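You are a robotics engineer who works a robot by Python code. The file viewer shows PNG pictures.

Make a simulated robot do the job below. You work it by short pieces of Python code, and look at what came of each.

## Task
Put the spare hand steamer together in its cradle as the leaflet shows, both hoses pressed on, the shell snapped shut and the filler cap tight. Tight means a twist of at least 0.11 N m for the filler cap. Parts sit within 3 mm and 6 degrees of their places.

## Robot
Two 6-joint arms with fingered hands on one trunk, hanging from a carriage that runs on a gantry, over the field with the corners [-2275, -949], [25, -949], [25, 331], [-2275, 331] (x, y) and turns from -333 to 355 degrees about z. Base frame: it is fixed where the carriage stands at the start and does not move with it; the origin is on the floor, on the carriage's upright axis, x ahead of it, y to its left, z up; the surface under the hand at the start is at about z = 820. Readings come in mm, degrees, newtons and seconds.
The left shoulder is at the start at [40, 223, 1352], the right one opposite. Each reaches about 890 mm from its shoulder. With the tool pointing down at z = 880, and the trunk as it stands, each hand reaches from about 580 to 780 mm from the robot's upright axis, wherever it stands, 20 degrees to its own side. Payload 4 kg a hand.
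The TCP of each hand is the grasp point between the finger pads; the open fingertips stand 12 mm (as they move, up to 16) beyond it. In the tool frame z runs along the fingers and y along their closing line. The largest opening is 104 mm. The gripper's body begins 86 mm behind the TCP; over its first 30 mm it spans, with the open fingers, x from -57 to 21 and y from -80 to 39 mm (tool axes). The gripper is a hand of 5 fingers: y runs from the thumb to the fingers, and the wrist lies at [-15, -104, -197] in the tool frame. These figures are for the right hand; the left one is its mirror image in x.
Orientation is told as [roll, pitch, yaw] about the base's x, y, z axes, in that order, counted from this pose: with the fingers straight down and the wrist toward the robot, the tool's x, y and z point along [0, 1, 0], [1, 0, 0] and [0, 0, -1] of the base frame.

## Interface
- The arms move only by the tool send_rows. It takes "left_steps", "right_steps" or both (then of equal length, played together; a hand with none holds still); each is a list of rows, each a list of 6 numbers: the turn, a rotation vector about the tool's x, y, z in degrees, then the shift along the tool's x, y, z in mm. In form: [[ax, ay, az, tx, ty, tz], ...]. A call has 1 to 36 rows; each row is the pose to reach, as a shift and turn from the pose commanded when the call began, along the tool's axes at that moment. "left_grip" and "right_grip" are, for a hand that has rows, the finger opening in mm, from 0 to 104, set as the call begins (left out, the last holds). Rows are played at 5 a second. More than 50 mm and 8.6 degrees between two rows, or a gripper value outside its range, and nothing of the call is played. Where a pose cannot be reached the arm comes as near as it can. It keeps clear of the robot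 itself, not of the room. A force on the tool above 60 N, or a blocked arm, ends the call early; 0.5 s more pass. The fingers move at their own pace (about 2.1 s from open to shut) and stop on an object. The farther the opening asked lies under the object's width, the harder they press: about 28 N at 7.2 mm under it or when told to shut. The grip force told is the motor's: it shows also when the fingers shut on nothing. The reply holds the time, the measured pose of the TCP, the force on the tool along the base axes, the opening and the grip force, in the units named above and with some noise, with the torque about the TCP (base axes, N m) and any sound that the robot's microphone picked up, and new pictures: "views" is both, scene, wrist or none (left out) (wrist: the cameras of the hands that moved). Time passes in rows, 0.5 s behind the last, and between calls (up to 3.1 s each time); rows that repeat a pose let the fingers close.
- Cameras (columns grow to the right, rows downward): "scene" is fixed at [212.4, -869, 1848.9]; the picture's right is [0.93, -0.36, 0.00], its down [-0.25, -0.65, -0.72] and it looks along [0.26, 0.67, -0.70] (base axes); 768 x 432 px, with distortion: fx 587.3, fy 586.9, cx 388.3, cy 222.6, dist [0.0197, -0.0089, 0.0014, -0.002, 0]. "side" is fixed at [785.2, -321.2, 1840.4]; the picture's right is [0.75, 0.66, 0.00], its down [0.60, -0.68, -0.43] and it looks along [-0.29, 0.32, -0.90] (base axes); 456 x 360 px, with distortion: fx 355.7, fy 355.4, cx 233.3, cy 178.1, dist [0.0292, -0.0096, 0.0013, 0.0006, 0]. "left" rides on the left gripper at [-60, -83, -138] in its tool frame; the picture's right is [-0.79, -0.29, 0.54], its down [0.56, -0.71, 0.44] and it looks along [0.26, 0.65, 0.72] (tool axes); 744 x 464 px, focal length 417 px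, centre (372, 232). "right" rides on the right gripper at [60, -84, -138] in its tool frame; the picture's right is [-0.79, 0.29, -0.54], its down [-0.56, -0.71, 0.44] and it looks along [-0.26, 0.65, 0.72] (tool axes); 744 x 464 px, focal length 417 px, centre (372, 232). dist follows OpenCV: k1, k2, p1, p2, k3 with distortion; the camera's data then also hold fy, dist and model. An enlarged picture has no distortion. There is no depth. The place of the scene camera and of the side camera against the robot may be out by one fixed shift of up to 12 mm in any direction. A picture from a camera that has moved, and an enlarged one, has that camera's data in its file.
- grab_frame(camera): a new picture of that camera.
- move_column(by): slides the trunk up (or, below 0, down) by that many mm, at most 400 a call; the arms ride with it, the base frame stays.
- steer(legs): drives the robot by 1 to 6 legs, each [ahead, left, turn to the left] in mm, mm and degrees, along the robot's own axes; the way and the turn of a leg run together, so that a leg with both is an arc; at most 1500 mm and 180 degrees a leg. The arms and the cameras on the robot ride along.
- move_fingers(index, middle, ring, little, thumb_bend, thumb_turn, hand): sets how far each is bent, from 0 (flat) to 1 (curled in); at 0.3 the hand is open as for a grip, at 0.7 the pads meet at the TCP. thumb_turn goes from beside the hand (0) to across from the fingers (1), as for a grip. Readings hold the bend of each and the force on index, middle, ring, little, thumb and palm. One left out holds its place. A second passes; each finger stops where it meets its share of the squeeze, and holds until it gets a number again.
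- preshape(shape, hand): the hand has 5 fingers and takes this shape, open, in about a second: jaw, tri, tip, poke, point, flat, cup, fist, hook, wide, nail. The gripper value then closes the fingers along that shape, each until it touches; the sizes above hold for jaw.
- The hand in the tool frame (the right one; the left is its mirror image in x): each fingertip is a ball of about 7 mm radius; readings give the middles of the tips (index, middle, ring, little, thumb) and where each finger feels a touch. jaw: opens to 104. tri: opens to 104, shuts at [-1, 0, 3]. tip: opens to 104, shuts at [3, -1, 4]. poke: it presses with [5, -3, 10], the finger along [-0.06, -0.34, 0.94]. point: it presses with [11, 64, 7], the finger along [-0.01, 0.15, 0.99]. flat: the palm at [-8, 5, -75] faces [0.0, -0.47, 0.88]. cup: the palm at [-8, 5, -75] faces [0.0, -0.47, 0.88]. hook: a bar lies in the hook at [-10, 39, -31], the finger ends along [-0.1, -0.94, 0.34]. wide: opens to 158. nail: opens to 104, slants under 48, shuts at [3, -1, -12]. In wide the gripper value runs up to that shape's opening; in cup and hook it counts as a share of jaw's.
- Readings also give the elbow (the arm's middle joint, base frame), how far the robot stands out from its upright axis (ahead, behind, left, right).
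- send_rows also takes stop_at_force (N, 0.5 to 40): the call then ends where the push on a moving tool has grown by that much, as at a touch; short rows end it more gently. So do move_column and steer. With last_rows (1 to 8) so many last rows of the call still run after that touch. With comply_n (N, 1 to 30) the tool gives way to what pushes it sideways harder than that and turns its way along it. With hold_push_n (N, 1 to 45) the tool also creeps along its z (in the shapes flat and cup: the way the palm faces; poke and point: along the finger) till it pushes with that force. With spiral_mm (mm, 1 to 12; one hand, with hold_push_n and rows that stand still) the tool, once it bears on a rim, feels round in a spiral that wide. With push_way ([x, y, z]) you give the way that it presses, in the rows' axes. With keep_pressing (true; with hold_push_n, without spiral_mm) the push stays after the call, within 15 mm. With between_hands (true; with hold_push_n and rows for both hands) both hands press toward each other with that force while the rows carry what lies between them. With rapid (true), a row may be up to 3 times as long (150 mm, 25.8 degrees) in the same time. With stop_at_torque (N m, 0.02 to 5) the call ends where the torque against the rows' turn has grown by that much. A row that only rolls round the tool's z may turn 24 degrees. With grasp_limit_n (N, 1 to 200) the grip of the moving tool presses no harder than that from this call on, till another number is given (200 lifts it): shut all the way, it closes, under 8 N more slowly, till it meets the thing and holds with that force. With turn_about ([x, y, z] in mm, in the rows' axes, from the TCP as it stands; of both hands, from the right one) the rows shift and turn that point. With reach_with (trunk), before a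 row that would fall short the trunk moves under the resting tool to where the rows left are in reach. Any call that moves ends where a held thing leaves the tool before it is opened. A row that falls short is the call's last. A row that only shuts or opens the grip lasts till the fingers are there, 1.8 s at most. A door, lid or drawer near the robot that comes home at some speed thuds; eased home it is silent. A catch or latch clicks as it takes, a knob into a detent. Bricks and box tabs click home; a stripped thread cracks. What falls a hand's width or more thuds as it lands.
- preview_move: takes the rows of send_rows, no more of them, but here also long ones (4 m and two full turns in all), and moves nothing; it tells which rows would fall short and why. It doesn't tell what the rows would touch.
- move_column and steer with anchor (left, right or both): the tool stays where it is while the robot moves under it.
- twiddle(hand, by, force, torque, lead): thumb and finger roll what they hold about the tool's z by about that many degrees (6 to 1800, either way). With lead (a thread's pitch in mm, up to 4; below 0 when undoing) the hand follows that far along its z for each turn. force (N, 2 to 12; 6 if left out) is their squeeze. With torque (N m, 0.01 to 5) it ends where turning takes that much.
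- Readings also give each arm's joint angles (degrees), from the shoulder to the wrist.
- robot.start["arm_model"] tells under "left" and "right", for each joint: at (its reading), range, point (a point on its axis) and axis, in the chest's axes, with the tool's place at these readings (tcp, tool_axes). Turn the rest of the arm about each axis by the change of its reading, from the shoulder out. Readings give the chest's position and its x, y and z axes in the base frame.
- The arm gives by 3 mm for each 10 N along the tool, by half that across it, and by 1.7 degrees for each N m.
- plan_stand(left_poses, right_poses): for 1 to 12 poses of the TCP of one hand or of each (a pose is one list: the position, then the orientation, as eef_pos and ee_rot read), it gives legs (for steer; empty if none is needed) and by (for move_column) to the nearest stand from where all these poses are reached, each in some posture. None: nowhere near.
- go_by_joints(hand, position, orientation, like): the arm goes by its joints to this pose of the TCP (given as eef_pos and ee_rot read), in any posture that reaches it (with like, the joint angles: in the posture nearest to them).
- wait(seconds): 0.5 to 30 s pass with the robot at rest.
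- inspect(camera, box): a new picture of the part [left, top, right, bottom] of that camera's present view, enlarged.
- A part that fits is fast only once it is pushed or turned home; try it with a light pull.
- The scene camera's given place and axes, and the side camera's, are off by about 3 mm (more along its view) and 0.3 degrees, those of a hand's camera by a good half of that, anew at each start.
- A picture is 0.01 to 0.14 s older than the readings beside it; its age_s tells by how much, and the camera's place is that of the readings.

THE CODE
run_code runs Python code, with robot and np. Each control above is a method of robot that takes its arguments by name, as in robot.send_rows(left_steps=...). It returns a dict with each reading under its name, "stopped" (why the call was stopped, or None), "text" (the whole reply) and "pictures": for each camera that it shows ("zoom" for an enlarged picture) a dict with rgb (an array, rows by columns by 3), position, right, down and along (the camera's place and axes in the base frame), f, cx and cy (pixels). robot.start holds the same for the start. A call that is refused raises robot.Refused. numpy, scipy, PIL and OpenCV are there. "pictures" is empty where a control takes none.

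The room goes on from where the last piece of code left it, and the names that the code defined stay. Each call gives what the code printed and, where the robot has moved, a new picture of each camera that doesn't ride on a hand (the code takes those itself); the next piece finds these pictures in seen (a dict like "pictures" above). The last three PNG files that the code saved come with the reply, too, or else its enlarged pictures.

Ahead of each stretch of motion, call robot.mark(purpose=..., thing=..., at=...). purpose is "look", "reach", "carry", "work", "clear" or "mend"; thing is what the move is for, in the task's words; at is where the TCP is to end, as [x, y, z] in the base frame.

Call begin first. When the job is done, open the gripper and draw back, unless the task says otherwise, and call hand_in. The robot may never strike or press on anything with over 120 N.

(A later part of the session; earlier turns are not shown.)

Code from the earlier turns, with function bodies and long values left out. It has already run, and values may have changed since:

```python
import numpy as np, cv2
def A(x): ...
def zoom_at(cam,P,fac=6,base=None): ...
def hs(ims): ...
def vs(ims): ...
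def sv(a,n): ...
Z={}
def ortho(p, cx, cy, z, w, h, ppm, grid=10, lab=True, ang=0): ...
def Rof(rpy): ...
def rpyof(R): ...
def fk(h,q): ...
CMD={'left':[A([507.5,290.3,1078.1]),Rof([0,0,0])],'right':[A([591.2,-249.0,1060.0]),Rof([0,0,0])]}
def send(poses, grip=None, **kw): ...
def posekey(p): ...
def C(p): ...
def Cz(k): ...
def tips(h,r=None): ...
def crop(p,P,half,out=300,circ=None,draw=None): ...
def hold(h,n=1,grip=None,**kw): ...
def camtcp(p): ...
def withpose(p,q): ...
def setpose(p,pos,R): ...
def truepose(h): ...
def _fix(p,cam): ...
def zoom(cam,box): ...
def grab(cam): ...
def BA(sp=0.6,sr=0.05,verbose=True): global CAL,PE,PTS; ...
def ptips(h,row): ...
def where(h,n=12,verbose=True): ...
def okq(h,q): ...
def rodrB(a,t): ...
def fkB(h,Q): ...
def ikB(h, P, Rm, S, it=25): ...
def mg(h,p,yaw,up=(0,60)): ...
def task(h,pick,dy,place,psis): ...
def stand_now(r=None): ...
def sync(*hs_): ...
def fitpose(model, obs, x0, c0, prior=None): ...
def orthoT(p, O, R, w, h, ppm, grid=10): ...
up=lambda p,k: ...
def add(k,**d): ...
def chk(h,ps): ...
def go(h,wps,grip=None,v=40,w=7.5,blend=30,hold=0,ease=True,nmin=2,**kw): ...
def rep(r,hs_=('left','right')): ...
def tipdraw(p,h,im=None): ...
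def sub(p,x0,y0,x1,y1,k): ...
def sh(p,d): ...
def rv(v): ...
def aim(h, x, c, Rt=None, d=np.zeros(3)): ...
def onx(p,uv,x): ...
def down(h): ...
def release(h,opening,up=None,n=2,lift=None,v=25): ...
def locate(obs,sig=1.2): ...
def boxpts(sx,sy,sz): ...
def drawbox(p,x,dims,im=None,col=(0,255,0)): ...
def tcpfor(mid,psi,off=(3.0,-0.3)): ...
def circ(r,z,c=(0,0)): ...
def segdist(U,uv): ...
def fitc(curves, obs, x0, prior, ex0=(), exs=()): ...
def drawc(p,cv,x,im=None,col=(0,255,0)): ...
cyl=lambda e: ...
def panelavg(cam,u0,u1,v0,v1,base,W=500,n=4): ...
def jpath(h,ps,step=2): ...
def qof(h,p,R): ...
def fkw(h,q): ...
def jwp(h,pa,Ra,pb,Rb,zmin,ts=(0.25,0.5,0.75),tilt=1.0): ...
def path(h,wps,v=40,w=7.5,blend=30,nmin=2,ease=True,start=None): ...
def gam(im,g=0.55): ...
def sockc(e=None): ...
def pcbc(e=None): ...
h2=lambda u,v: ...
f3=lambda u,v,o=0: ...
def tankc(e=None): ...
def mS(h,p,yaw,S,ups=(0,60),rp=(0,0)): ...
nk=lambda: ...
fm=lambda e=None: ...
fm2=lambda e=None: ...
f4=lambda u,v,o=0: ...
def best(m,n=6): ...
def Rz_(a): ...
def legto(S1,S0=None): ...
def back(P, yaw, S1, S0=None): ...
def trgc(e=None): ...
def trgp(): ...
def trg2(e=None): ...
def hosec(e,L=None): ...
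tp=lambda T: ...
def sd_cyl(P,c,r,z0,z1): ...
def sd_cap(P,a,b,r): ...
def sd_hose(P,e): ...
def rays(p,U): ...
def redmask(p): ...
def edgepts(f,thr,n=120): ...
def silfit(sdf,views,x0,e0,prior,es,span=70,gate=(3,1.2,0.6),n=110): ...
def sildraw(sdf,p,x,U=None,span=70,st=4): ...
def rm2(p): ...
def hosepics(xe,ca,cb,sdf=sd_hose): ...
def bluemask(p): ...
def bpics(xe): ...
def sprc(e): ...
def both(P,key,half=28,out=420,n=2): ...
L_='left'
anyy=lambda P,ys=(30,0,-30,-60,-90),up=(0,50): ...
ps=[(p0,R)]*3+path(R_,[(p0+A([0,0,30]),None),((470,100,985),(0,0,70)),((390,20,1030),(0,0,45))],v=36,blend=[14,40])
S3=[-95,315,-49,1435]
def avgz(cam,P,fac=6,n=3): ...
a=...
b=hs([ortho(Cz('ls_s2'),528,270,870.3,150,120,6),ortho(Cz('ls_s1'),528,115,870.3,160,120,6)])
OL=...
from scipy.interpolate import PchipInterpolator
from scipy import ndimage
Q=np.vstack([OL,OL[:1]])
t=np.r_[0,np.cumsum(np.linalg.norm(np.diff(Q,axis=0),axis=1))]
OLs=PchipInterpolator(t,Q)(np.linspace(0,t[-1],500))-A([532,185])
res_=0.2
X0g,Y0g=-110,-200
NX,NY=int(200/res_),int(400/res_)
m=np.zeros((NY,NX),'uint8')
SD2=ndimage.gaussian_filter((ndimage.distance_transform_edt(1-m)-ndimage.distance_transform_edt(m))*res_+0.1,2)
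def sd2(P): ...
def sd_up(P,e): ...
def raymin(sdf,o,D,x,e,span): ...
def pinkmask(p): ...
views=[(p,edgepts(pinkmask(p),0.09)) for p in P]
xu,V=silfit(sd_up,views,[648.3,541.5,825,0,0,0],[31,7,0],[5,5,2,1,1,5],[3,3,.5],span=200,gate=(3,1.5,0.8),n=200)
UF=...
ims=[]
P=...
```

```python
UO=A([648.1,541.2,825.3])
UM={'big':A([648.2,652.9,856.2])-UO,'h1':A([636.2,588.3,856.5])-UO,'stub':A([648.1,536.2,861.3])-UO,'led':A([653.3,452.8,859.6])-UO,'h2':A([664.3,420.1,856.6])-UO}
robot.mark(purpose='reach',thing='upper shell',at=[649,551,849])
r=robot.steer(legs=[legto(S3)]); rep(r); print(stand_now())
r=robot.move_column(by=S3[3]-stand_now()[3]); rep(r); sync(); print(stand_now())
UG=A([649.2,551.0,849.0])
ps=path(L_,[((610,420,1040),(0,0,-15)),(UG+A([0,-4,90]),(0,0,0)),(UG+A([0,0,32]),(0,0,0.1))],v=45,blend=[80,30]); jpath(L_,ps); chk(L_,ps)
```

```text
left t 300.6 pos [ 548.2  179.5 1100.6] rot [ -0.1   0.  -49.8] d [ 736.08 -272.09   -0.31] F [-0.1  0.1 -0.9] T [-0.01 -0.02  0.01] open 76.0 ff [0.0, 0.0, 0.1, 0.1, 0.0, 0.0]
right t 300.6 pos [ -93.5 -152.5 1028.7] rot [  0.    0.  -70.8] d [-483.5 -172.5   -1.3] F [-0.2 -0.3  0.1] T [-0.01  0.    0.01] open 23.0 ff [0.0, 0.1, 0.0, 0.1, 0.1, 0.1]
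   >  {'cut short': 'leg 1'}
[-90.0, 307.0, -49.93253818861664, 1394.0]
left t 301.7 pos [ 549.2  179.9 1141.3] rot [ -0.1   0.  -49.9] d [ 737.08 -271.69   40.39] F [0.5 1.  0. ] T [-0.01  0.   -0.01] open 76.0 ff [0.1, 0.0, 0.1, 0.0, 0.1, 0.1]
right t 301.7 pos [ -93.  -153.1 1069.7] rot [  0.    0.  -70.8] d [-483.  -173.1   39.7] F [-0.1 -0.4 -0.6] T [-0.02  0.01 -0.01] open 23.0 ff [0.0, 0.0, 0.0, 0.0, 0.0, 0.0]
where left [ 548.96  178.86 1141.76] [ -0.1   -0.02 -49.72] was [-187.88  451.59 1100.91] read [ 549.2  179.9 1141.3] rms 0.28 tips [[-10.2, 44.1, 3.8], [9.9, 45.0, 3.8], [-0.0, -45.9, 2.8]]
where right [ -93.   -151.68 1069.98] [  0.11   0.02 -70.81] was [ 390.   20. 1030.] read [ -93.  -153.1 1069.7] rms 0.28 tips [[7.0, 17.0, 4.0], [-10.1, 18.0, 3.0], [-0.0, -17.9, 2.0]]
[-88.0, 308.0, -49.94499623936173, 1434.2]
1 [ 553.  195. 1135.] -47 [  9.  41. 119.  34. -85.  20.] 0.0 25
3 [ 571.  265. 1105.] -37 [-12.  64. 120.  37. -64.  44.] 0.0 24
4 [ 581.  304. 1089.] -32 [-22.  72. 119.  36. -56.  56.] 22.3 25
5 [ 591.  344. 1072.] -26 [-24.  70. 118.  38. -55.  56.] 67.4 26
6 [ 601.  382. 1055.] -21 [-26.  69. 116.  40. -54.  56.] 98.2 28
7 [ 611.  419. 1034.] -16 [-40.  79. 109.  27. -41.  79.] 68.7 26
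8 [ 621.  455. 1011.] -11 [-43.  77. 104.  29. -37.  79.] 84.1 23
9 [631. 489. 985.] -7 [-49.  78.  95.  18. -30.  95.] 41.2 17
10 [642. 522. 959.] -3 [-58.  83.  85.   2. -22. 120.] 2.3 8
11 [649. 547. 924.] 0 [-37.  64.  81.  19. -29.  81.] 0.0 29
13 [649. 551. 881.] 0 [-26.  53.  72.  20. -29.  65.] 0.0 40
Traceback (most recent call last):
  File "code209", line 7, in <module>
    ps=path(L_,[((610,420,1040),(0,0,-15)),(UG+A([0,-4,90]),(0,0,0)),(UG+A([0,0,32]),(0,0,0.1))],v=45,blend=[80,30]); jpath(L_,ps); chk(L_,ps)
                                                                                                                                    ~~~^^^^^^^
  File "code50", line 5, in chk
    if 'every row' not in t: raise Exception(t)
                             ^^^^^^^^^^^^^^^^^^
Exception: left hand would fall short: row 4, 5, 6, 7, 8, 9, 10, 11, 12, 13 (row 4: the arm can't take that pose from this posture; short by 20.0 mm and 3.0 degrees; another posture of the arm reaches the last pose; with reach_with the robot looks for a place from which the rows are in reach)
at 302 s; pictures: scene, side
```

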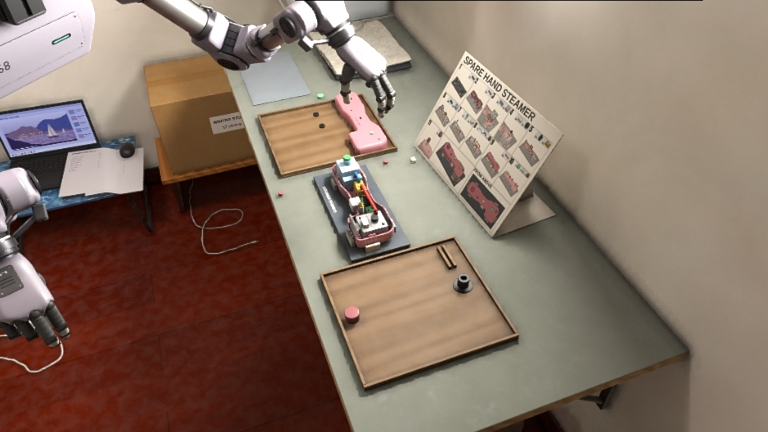

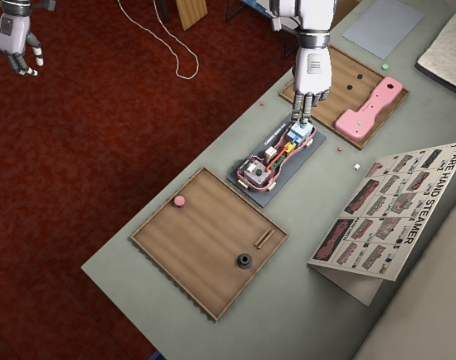

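```python
S=stand_now()
for x in(532,590,649):
    print('x',x)
    for z in(850,880,910,940,970):
        Pq=A([[x,y,z] for y in(190,280,370,460,551)]); Q,mm=ikB(L_,Pq,np.tile(Rof([0,0,0]),(5,1,1)),np.tile(A(S),(5,1))); print('  ',z,np.round(mm),np.round(Q[:,1]))
ps=path(L_,[((585,280,1005),(0,0,-28)),((630,440,925),(0,0,-5)),(UG+A([0,0,56]),(0,0,0)),(UG+A([0,0,32]),(0,0,0.1))],v=45,blend=[70,60,20]); jpath(L_,ps,1); chk(L_,ps)
```

```text
x 532
   850 [30. 39. 42. 32. 18.] [ 7. 16. 27. 39. 49.]
   880 [30. 40. 46. 31. 14.] [ 7. 17. 30. 44. 57.]
   910 [ 30.  42.  42.  25. -20.] [ 7. 19. 34. 52. 80.]
   940 [ 31.  42.  36.  15. -20.] [ 8. 21. 39. 65. 83.]
   970 [ 31.  37.  31. -20. -20.] [ 8. 23. 45. 63. 70.]
x 590
   850 [34. 43. 39. 30. 17.] [11. 20. 30. 40. 49.]
   880 [34. 44. 44. 33. 18.] [11. 21. 33. 45. 56.]
   910 [35. 46. 48. 33. 15.] [12. 23. 37. 52. 66.]
   940 [ 36.  46.  44.  24. -20.] [13. 25. 41. 61. 77.]
   970 [ 37.  41.  39. -20. -20.] [14. 27. 46. 75. 76.]
x 649
   850 [20. 34. 35. 27. 16.] [14. 22. 31. 40. 48.]
   880 [29. 42. 40. 31. 18.] [15. 24. 34. 44. 53.]
   910 [37. 49. 45. 34. 19.] [16. 26. 37. 50. 60.]
   940 [40. 50. 44. 29. 15.] [17. 28. 41. 56. 70.]
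   970 [ 41.  45.  40.  20. -20.] [18. 30. 45. 65. 86.]
1 [ 553.  189. 1128.] -48 [ 10.  38. 117.  32. -86.  19.] 0.0 27
2 [ 560.  209. 1101.] -43 [  5.  41. 116.  30. -80.  23.] 0.0 28
3 [ 569.  235. 1066.] -38 [ -1.  42. 114.  27. -74.  29.] 0.1 30
4 [ 578.  262. 1033.] -32 [ -6.  43. 110.  24. -68.  34.] 0.1 34
5 [ 588.  293. 1005.] -27 [-10.  45. 107.  21. -62.  41.] 0.1 37
6 [599. 328. 981.] -21 [-15.  47. 103.  19. -57.  48.] 0.1 41
7 [609. 366. 962.] -16 [-19.  50.  99.  18. -52.  55.] 0.1 45
8 [620. 404. 943.] -10 [-22.  52.  95.  17. -48.  61.] 0.1 44
9 [629. 444. 928.] -6 [-24.  54.  90.  16. -43.  66.] 0.1 42
10 [638. 485. 917.] -3 [-28.  56.  85.  17. -38.  70.] 0.1 38
11 [645. 527. 909.] -1 [-31.  58.  80.  19. -32.  73.] 0.1 35
12 [649. 551. 896.] 0 [-29.  56.  75.  20. -29.  70.] 0.0 37
13 [649. 551. 881.] 0 [-26.  53.  72.  20. -29.  65.] 0.0 40
at 302 s; pictures: scene, side
```

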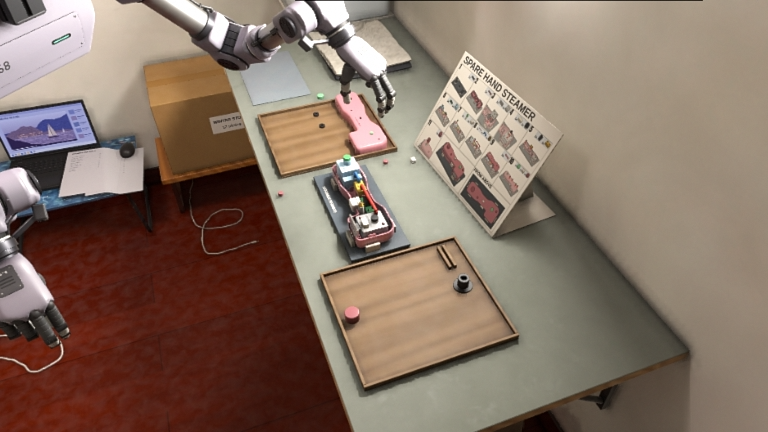

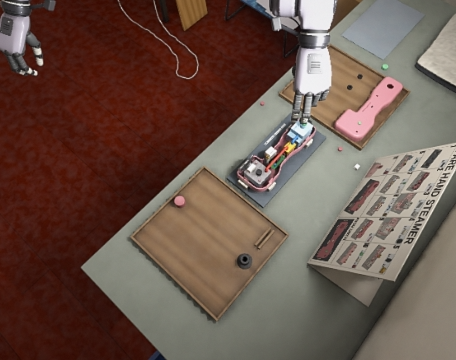

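```python
r=send({L_:ps},74)
Z['l20']=grab('left'); Z['s59']=zoom_at('scene',[648,548,860])
def upc(e=None):
    c={k:v for k,v in UM.items()}; c['bigc']=circ(11.5,UM['big'][2],UM['big'][:2]); c['rim']=np.c_[OLs,np.zeros(len(OLs))]; return c
sv(drawc(Cz('l20'),upc(),[*UO,0,0,0]),'a.png'); sv(drawc(Cz('s59'),upc(),[*UO,0,0,0]),'b.png')
```

```text
left t 304.7 pos [650.3 551.6 880.2] rot [-0.1  0.   0.1] d [ 1.1  0.6 -0.8] F [0.4 0.4 0.2] T [-0.02  0.02 -0.02] open 74.3 ff [0.0, 0.0, 0.0, 0.0, 0.0, 0.0]
at 305 s; pictures: scene, side, a.png, b.png
```

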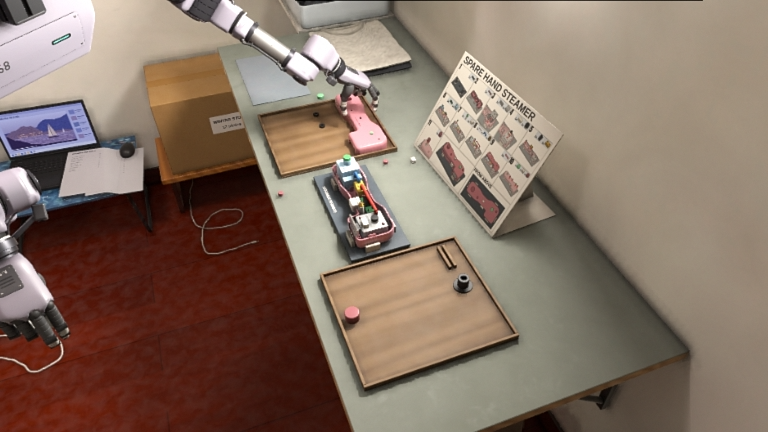

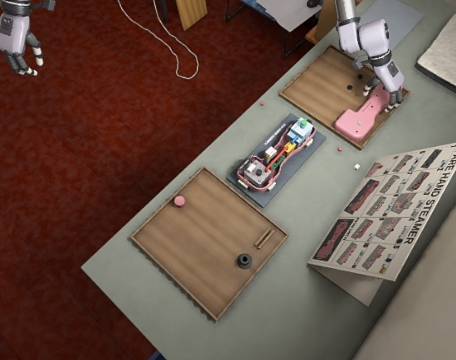

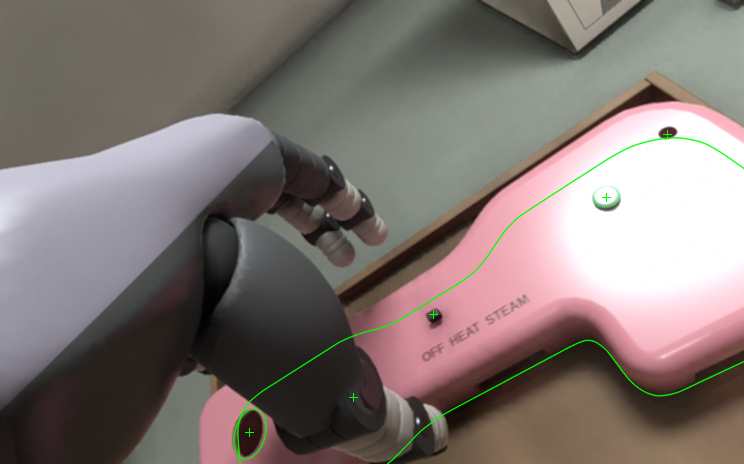

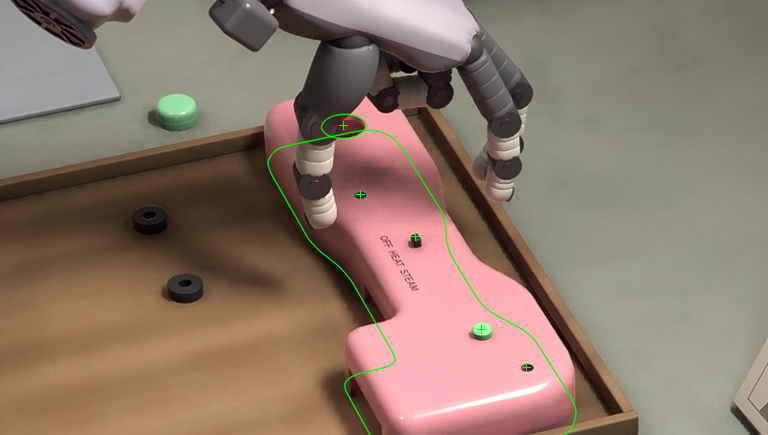

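```python
r=go(L_,[(UG-A([0.3,0,0]),None)],v=14,stop_at_force=8)
r=hold(L_,1,grip=40,grasp_limit_n=24)
Z['l21']=grab('left'); Z['s60']=zoom_at('scene',[648,520,860])
sv(drawc(Cz('l21'),upc(),[*UO,0,0,0]),'a.png'); sv(drawc(Cz('s60'),upc(),[*UO,0,0,0]),'b.png')
Z['nk_s']=avgz('scene',[532,295,915]); Z['nk_d']=avgz('side',[532,295,915])
sv(hs([crop(Cz(k),(532,295.3,919),20,400,9) for k in('nk_s','nk_d')]),'c.png')
```

```text
left t 306.4 pos [649.2 550.9 848. ] rot [0.  0.  0.1] d [ 0.3 -0.1 -1. ] F [-0.7 -0.2  0.3] T [ 0.02 -0.04  0.  ] open 74.3 ff [0.1, 0.0, 0.1, 0.0, 0.0, 0.0]
left t 307.7 pos [649.4 550.7 848.1] rot [0.  0.  0.1] d [ 0.5 -0.3 -0.9] F [-0.5  0.2  1. ] T [0.01 0.04 0.05] open 46.2 ff [11.5, 11.7, 0.1, 0.0, 22.8, 0.0]
   >  {'left_mean force': [-0.18, 0.07, -0.25], 'left_touch': [[-8.0, 26.7, 3.9], [10.3, 27.9, 3.8], None, None, [1.1, -27.7, 2.8]]}
at 308 s; pictures: scene, side, a.png, b.png, c.png
```

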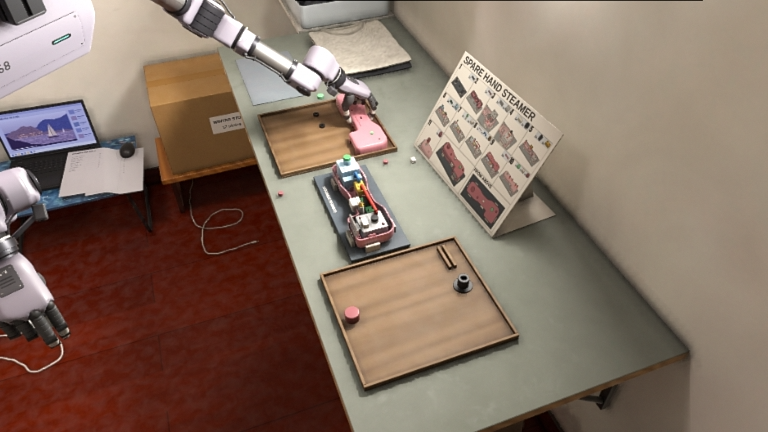

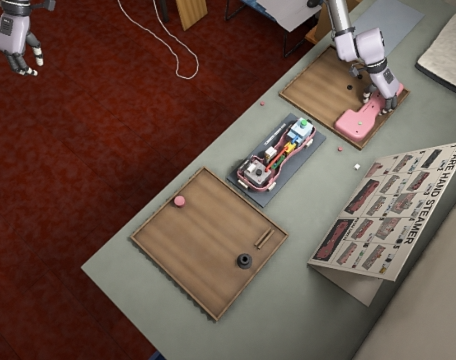

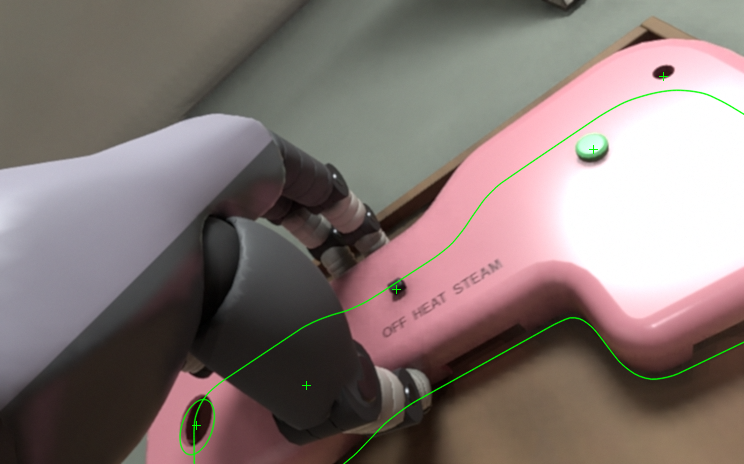

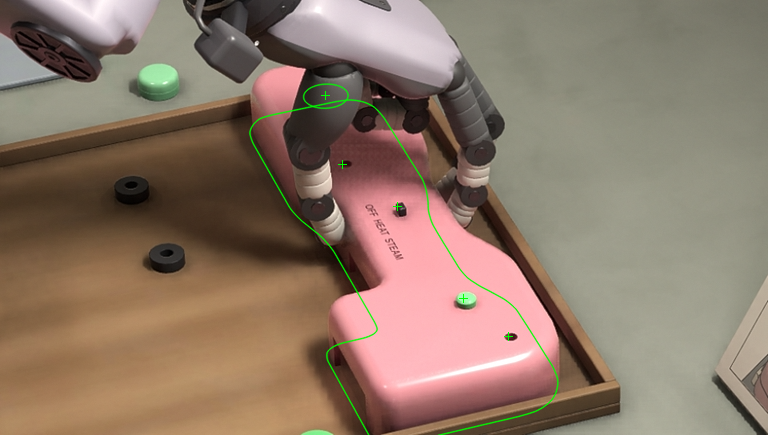

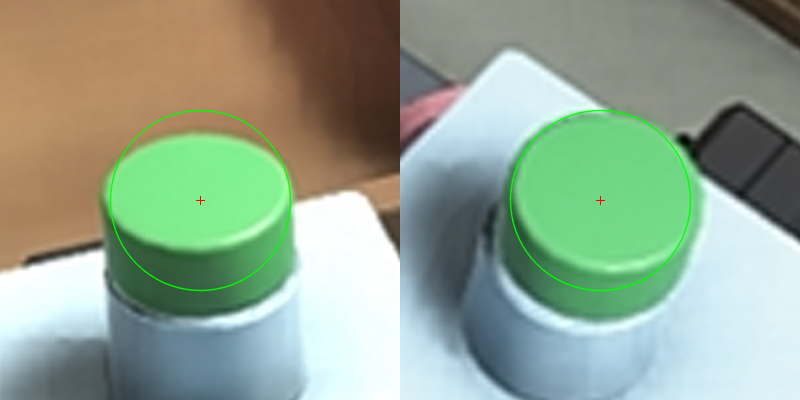

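```python
p=Cz('l21'); s=Cz('s60')
xs=fitpose(UM,[(s,'h1',(346,164)),(s,'stub',(400,207)),(s,'led',(466,298)),(s,'h2',(511,337))],[*UO,0,0,0],np.zeros(3),[3,3,.2,.1,.1,2])
xl=fitpose(UM,[(p,'big',(198,424)),(p,'stub',(396,288)),(p,'led',(592,146)),(p,'h2',(663,72))],[*UO,0,0,0],np.zeros(3),[3,3,1,.3,.3,2])
xm=(xs+xl)/2
UT=A([532.05,185.0,870.3])
q,Rq=aim(L_,xm,UT+A([0,0,29]),None); print(q,rpyof(Rq))
robot.mark(purpose='carry',thing='upper shell',at=list(q-A([0,0,29])))
p0=CMD[L_][0]
ps=path(L_,[(p0+A([0,0,45]),None),((640,380,952),None),((q[0]+25,q[1]+10,958),Rq),((q[0],q[1],958),Rq),(q,Rq)],v=34,blend=[22,70,25,8]); jpath(L_,ps); chk(L_,ps)
for P,R in ps: print(np.round(P),end=' ')
```

```text
fit [649.61 540.86 825.3   -0.03   0.    -0.3 ] res [-0.2, 0.2, 0.2, -0.5, 0.0, 0.4, -0.1, -0.1, 0.2, -0.0, -0.0, -0.1, 0.0, -0.0]
fit [648.79 540.6  825.65  -0.45  -0.08   0.01] res [-0.0, 0.1, -0.1, -0.3, 0.1, -0.1, -0.0, 0.3, 0.1, -0.1, 0.1, -0.5, -0.1, 0.0]
[531.74 195.17 922.87] [0.24 0.04 0.25]
1 [649. 551. 862.] 0 [-22.  50.  67.  20. -27.  60.] 0.0 44
3 [647. 520. 905.] 0 [-28.  56.  79.  18. -34.  71.] 0.0 38
5 [644. 457. 926.] 0 [-21.  53.  86.  16. -46.  69.] 0.0 45
7 [637. 394. 944.] 0 [-13.  46.  91.  12. -57.  64.] 0.0 53
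9 [617. 332. 953.] 0 [ -5.  36.  94.   5. -67.  59.] 0.0 48
11 [589. 273. 956.] 0 [  1.  25.  95.  -5. -73.  55.] 0.0 42
13 [559. 214. 958.] 0 [  6.  14.  93. -15. -76.  52.] 0.0 37
15 [532. 195. 934.] 0 [  5.   8.  91. -21. -73.  53.] 0.0 31
16 [532. 195. 923.] 0 [  5.   8.  89. -21. -71.  54.] 0.0 31
[649. 551. 862.] [649. 547. 888.] [647. 520. 905.] [646. 489. 915.] [644. 457. 926.] [642. 426. 936.] [637. 394. 944.] [628. 363. 950.] [617. 332. 953.] [603. 302. 955.] [589. 273. 956.] [575. 243. 957.] [559. 214. 958.] [533. 196. 956.] [532. 195. 934.] [532. 195. 923.]
at 308 s; pictures: scene, side
```

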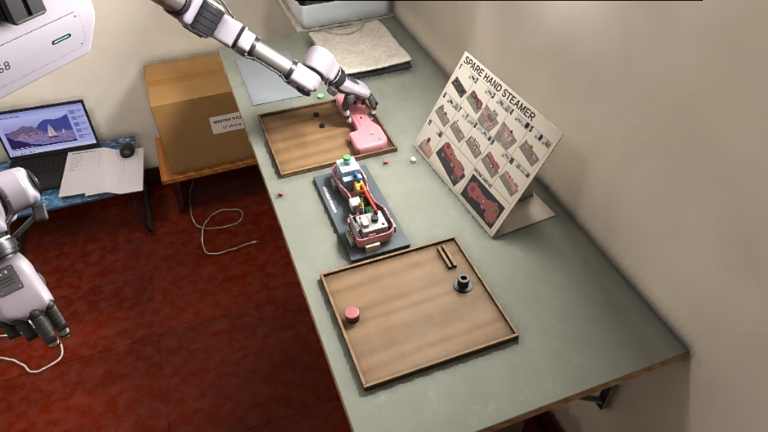

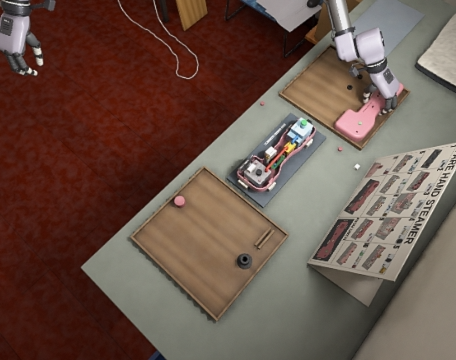

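```python
qh=q+A([0,0,7])
r=go(L_,[(p0+A([0,0,45]),None),((640,380,952),None),((q[0]+25,q[1]+10,958),Rq),((q[0],q[1],958),Rq),(qh,Rq)],v=30,blend=[22,70,25,8])
xe=A([*(UT+A([0,0,36])),0,0,0])
def uppics(xe):
    Z['l22']=grab('left'); Z['us1']=zoom_at('scene',[530,110,xe[2]+12]); Z['ud1']=zoom_at('side',[530,100,xe[2]+12],5); Z['ud2']=zoom_at('side',[532,270,xe[2]+12],5); Z['us2']=zoom_at('scene',[530,260,xe[2]+12])
    sv(drawc(Cz('l22'),upc(),xe),'a.png')
    sv(hs([drawc(sub(Cz(k),200,0,600,435,2),upc(),xe) for k in('us1','us2')]),'b.png')
    sv(hs([drawc(sub(Cz(k),0,0,456,360,2),upc(),xe) for k in('ud1','ud2')]),'c.png')
uppics(xe)
```

```text
left t 311.9 pos [531.1 195.7 931. ] rot [0.2 0.1 0.1] d [-0.64  0.53  1.13] F [-0.3 -0.5 -1.1] T [0.01 0.01 0.  ] open 45.1 ff [10.2, 10.2, 0.0, 0.1, 20.3, 0.0]
   >  {'left_touch': [[-7.9, 27.1, 4.4], [9.8, 27.1, 3.5], None, None, [-0.2, -26.9, 2.7]]}
at 312 s; pictures: scene, side, a.png, b.png, c.png
```

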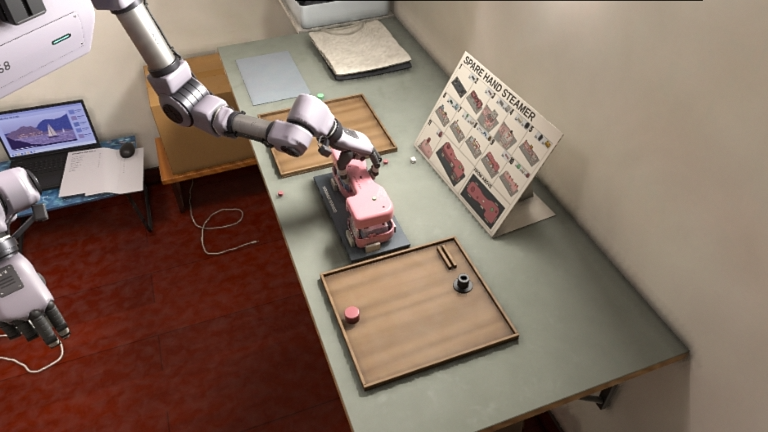

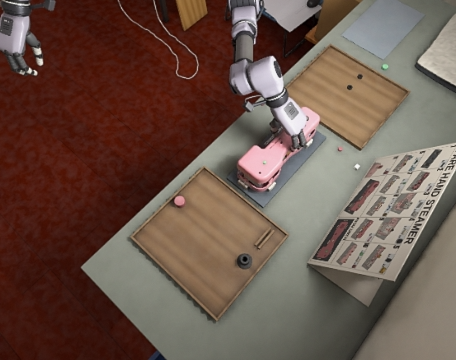

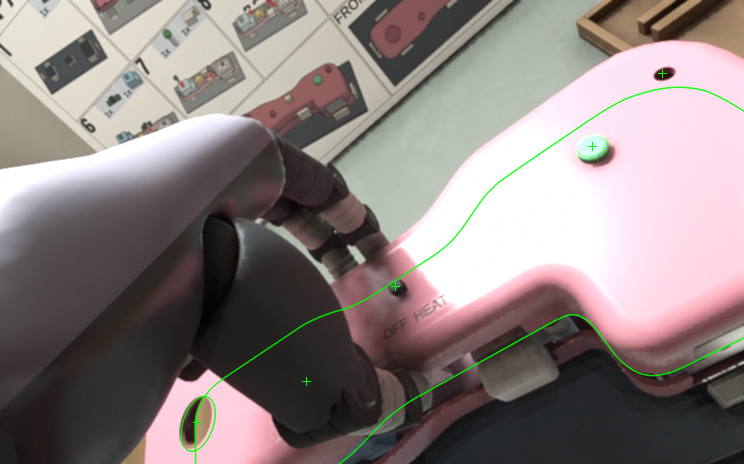

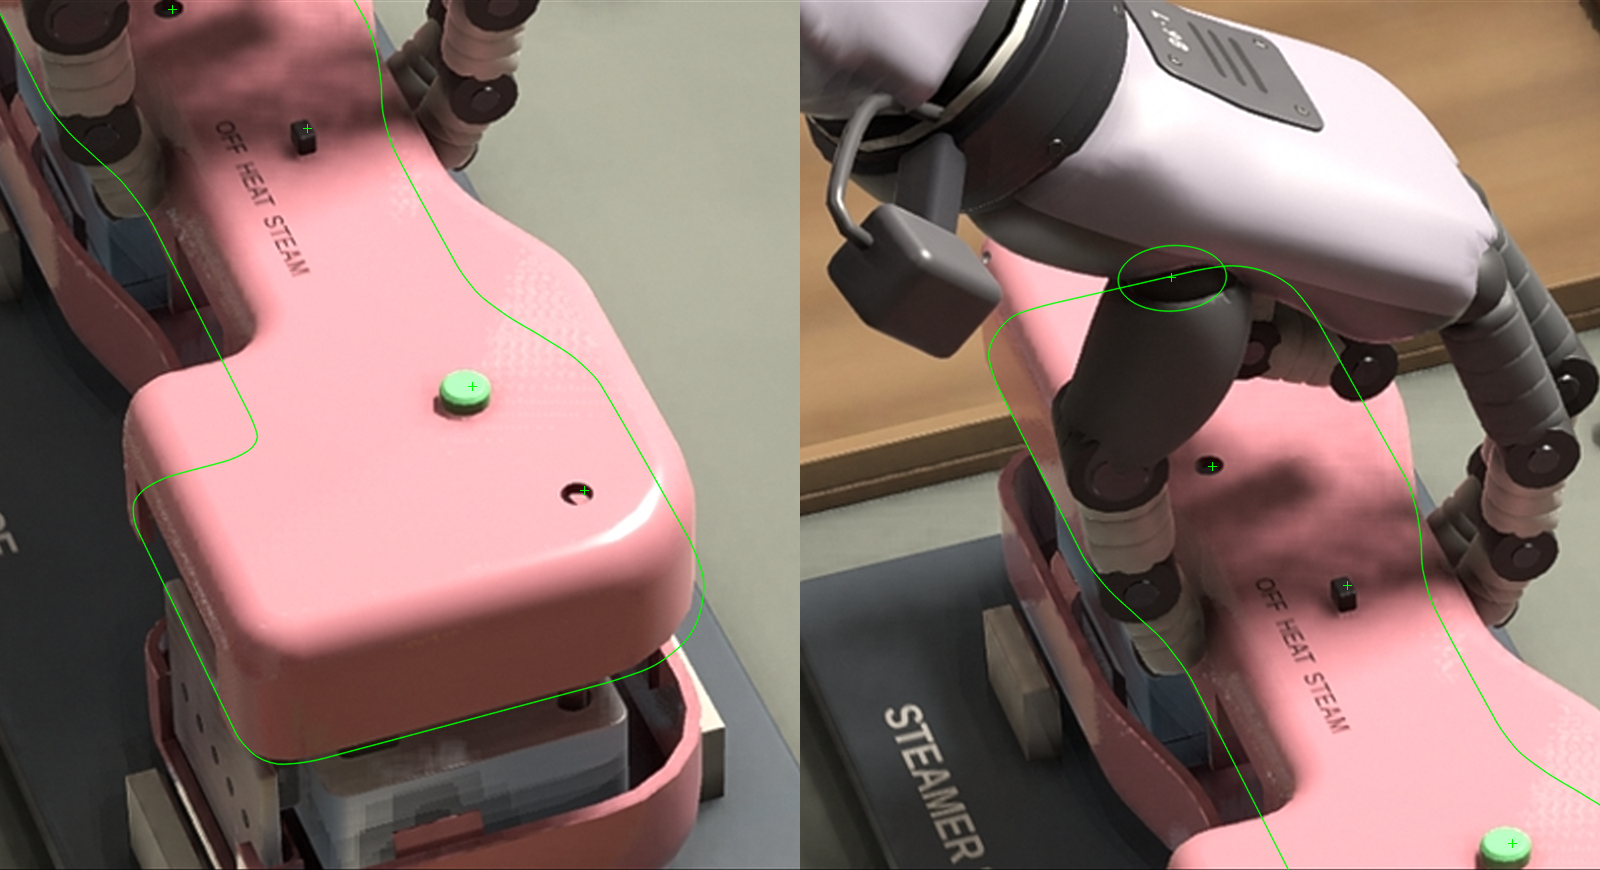

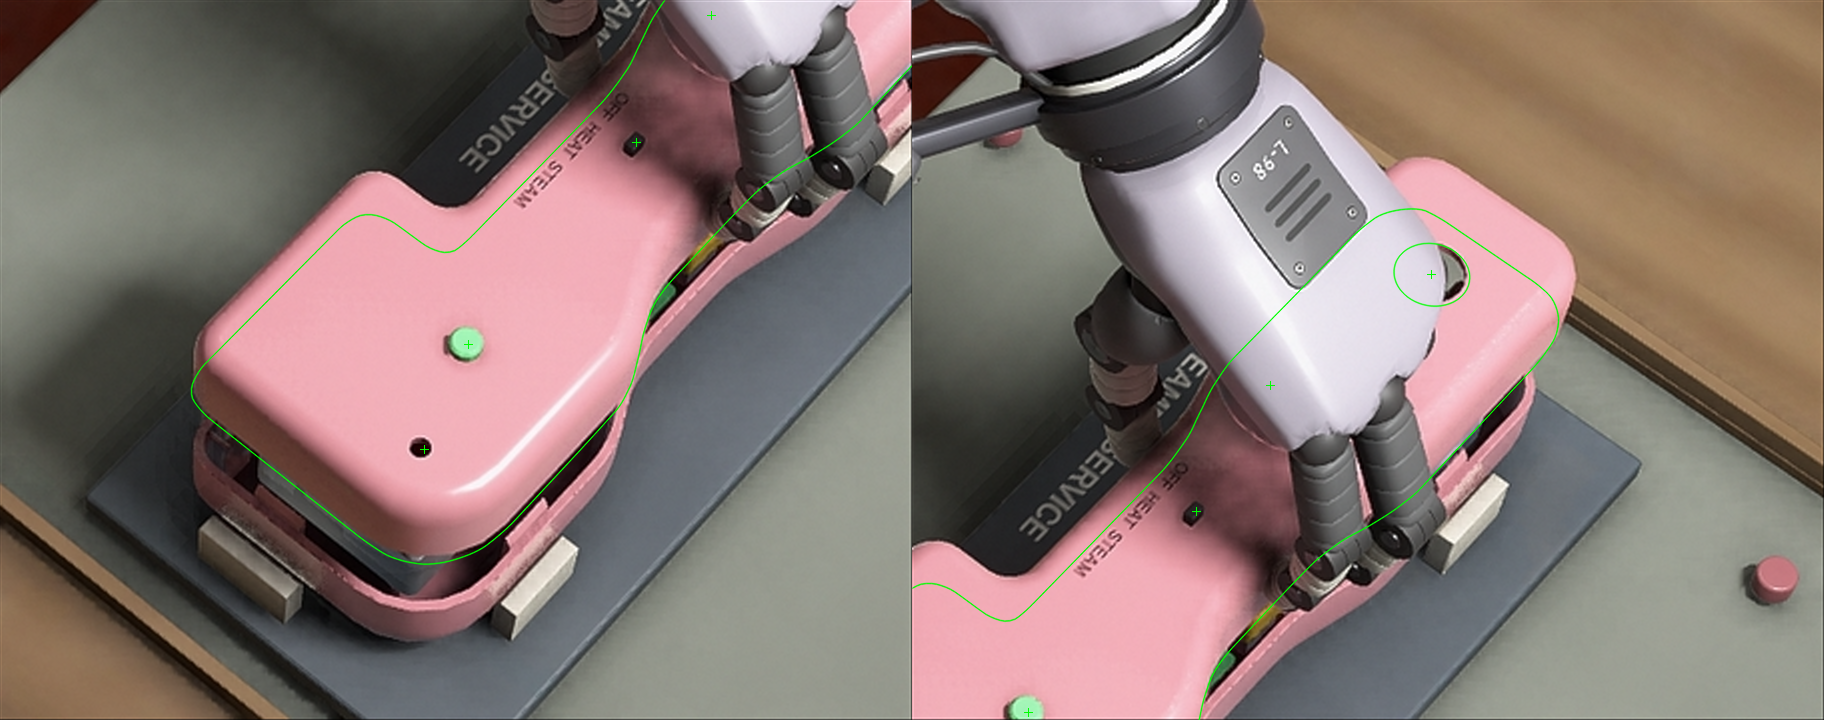

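```python
s1=sub(Cz('us1'),200,0,600,435,2); s2=sub(Cz('us2'),200,0,600,435,2); d1=sub(Cz('ud1'),0,0,456,360,2); d2=sub(Cz('ud2'),0,0,456,360,2)
obs=[(s1,'led',[(465,386)]),(s1,'h2',[(577,493)]),(s1,'stub',[(302,129)]),(s2,'h1',[(1210-800,465)]),(d1,'led',[(465,343)]),(d1,'h2',[(421,448)]),(d1,'stub',[(635,141)]),(d2,'bigc',[(1468-912,272),(1462-912,292),(1457-912,253)])]
xs=fitc(upc,obs,xe,[3,3,3,2,1,2])
print({k:np.round(xs[:3]+rv(xs[3:])@v,1) for k,v in UM.items()})
def lowc(e=None): return dict(rim=np.c_[OLs,np.zeros(len(OLs))])
def two(p): return drawc(p,lowc(),[*UT,0,0,0],drawc(p,upc(),xs),(0,255,255))
sv(hs([two(sub(s1,100,480,760,870,1.4)),two(sub(d1,160,330,660,660,1.7))]),'a.png')
sv(hs([two(sub(s2,160,200,460,760,1.4)),two(sub(d2,400,130,720,600,1.7))]),'b.png')
```

```text
fit [530.87 185.11 906.45   0.11   0.57  -0.22] res [0.3, 0.3, 0.2, -0.0, 0.3, 0.0, -0.3, 0.2, 0.1, -0.2, -0.2, -0.3, -0.2, -0.2, 0.0, 0.1, 0.2]
{'big': array([531.7, 296.7, 937.6]), 'h1': array([519.5, 232.2, 937.9]), 'stub': array([531.2, 180. , 942.4]), 'led': array([536.1,  96.6, 940.5]), 'h2': array([546.9,  63.9, 937.4])}
at 312 s; pictures: a.png, b.png
```

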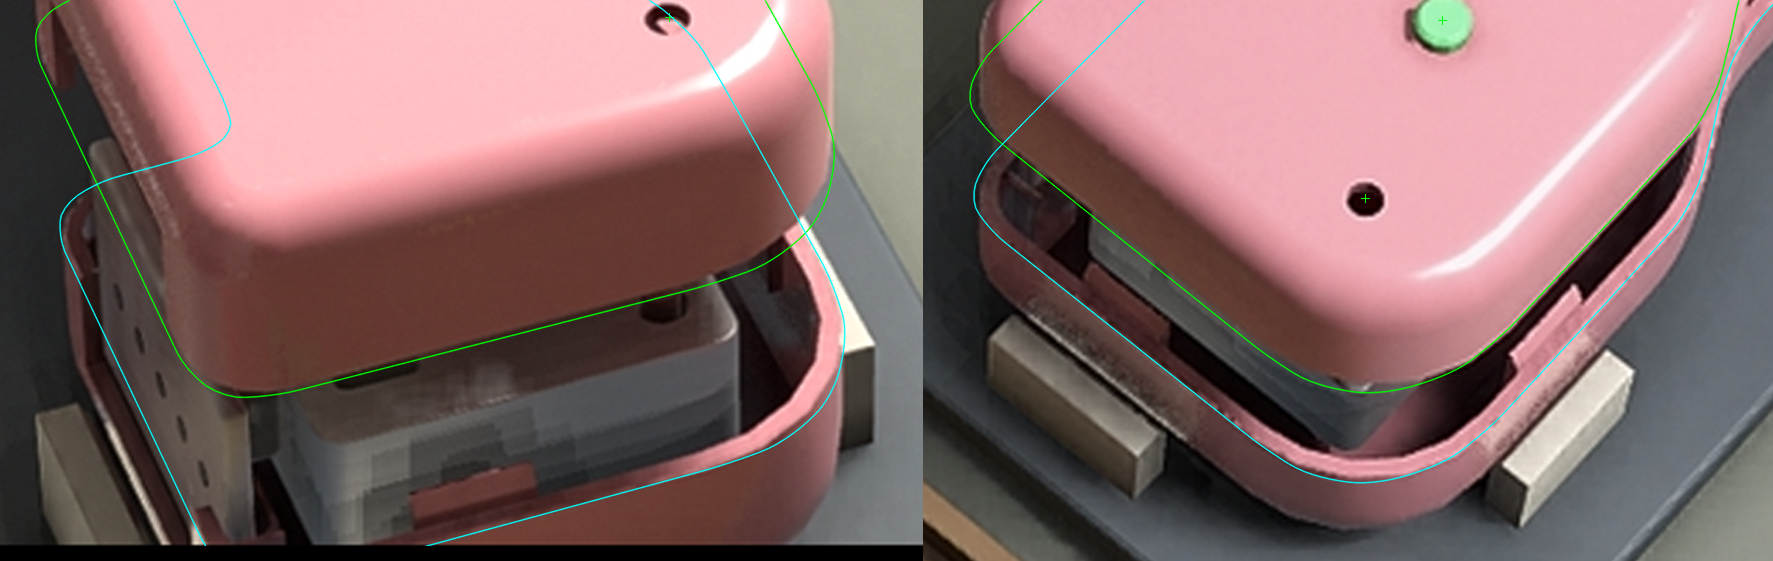

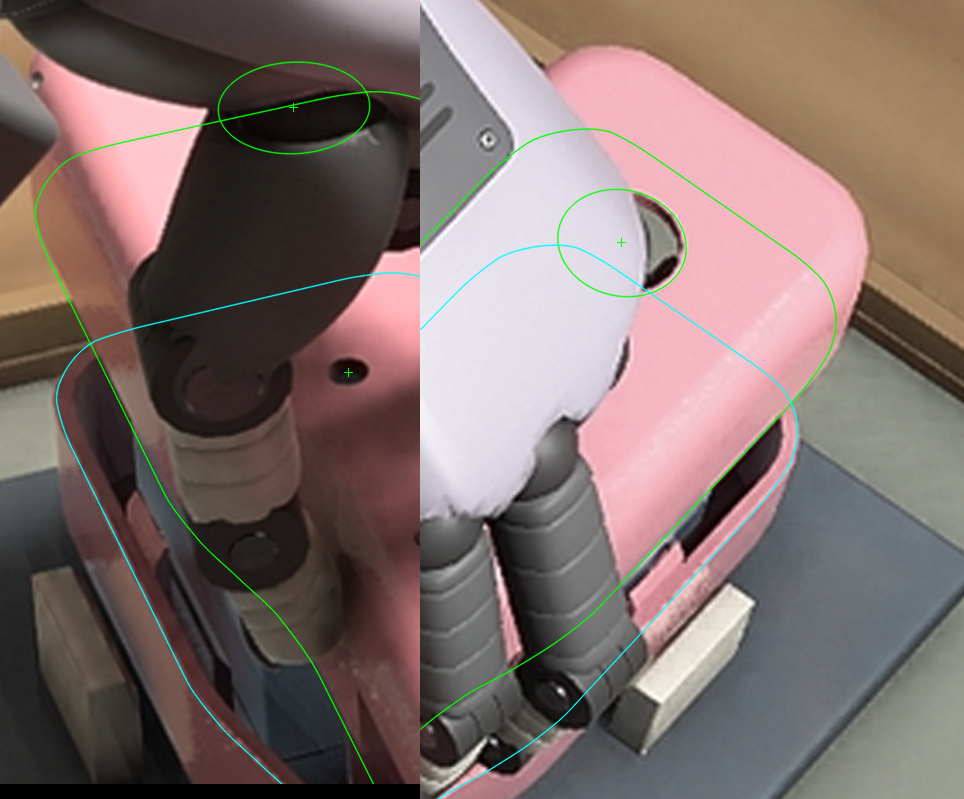

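```python
UT=A([532.05,184.7,870.3])
q,Rq=aim(L_,xs,UT,None); print(q,rpyof(Rq),CMD[L_][0])
zs=[33,29,25.5,22.5,20,17.5,15,12.5,10,8,6,4.5,3,1.5,0,-1.5]
ps=[(q+A([0,0,z]),Rq) for z in zs]; chk(L_,ps)
r=send({L_:ps},stop_at_force=5)
print(CMD[L_][0]-q)
xe=A([*(UT+A([0,0,max(0,CMD[L_][0][2]-q[2])])),0,0,0]); uppics(xe)
```

```text
[532.65 194.81 893.7 ] [ 0.12 -0.53  0.47] [531.74 195.17 929.87]
left t 314.5 pos [532.2 193.5 906.8] rot [-0.2 -0.2  0.6] d [ 0.04 -0.04  0.54] F [ 0.3 -0.3  1.8] T [-0.08  0.1   0.02] open 45.5 ff [9.4, 9.3, 0.0, 0.1, 18.9, 0.0]
   > stopped in row 11 (left hand): the force on the tool changed by as much as was asked; the commanded pose now lies on the row's line, as far along as the tool got {'left_touch': [[-7.7, 26.8, 4.4], [10.4, 27.4, 4.3], None, None, [0.9, -26.9, 3.2]]}
[-0.49 -1.27 12.56]
at 315 s; pictures: scene, side, a.png, b.png, c.png
```

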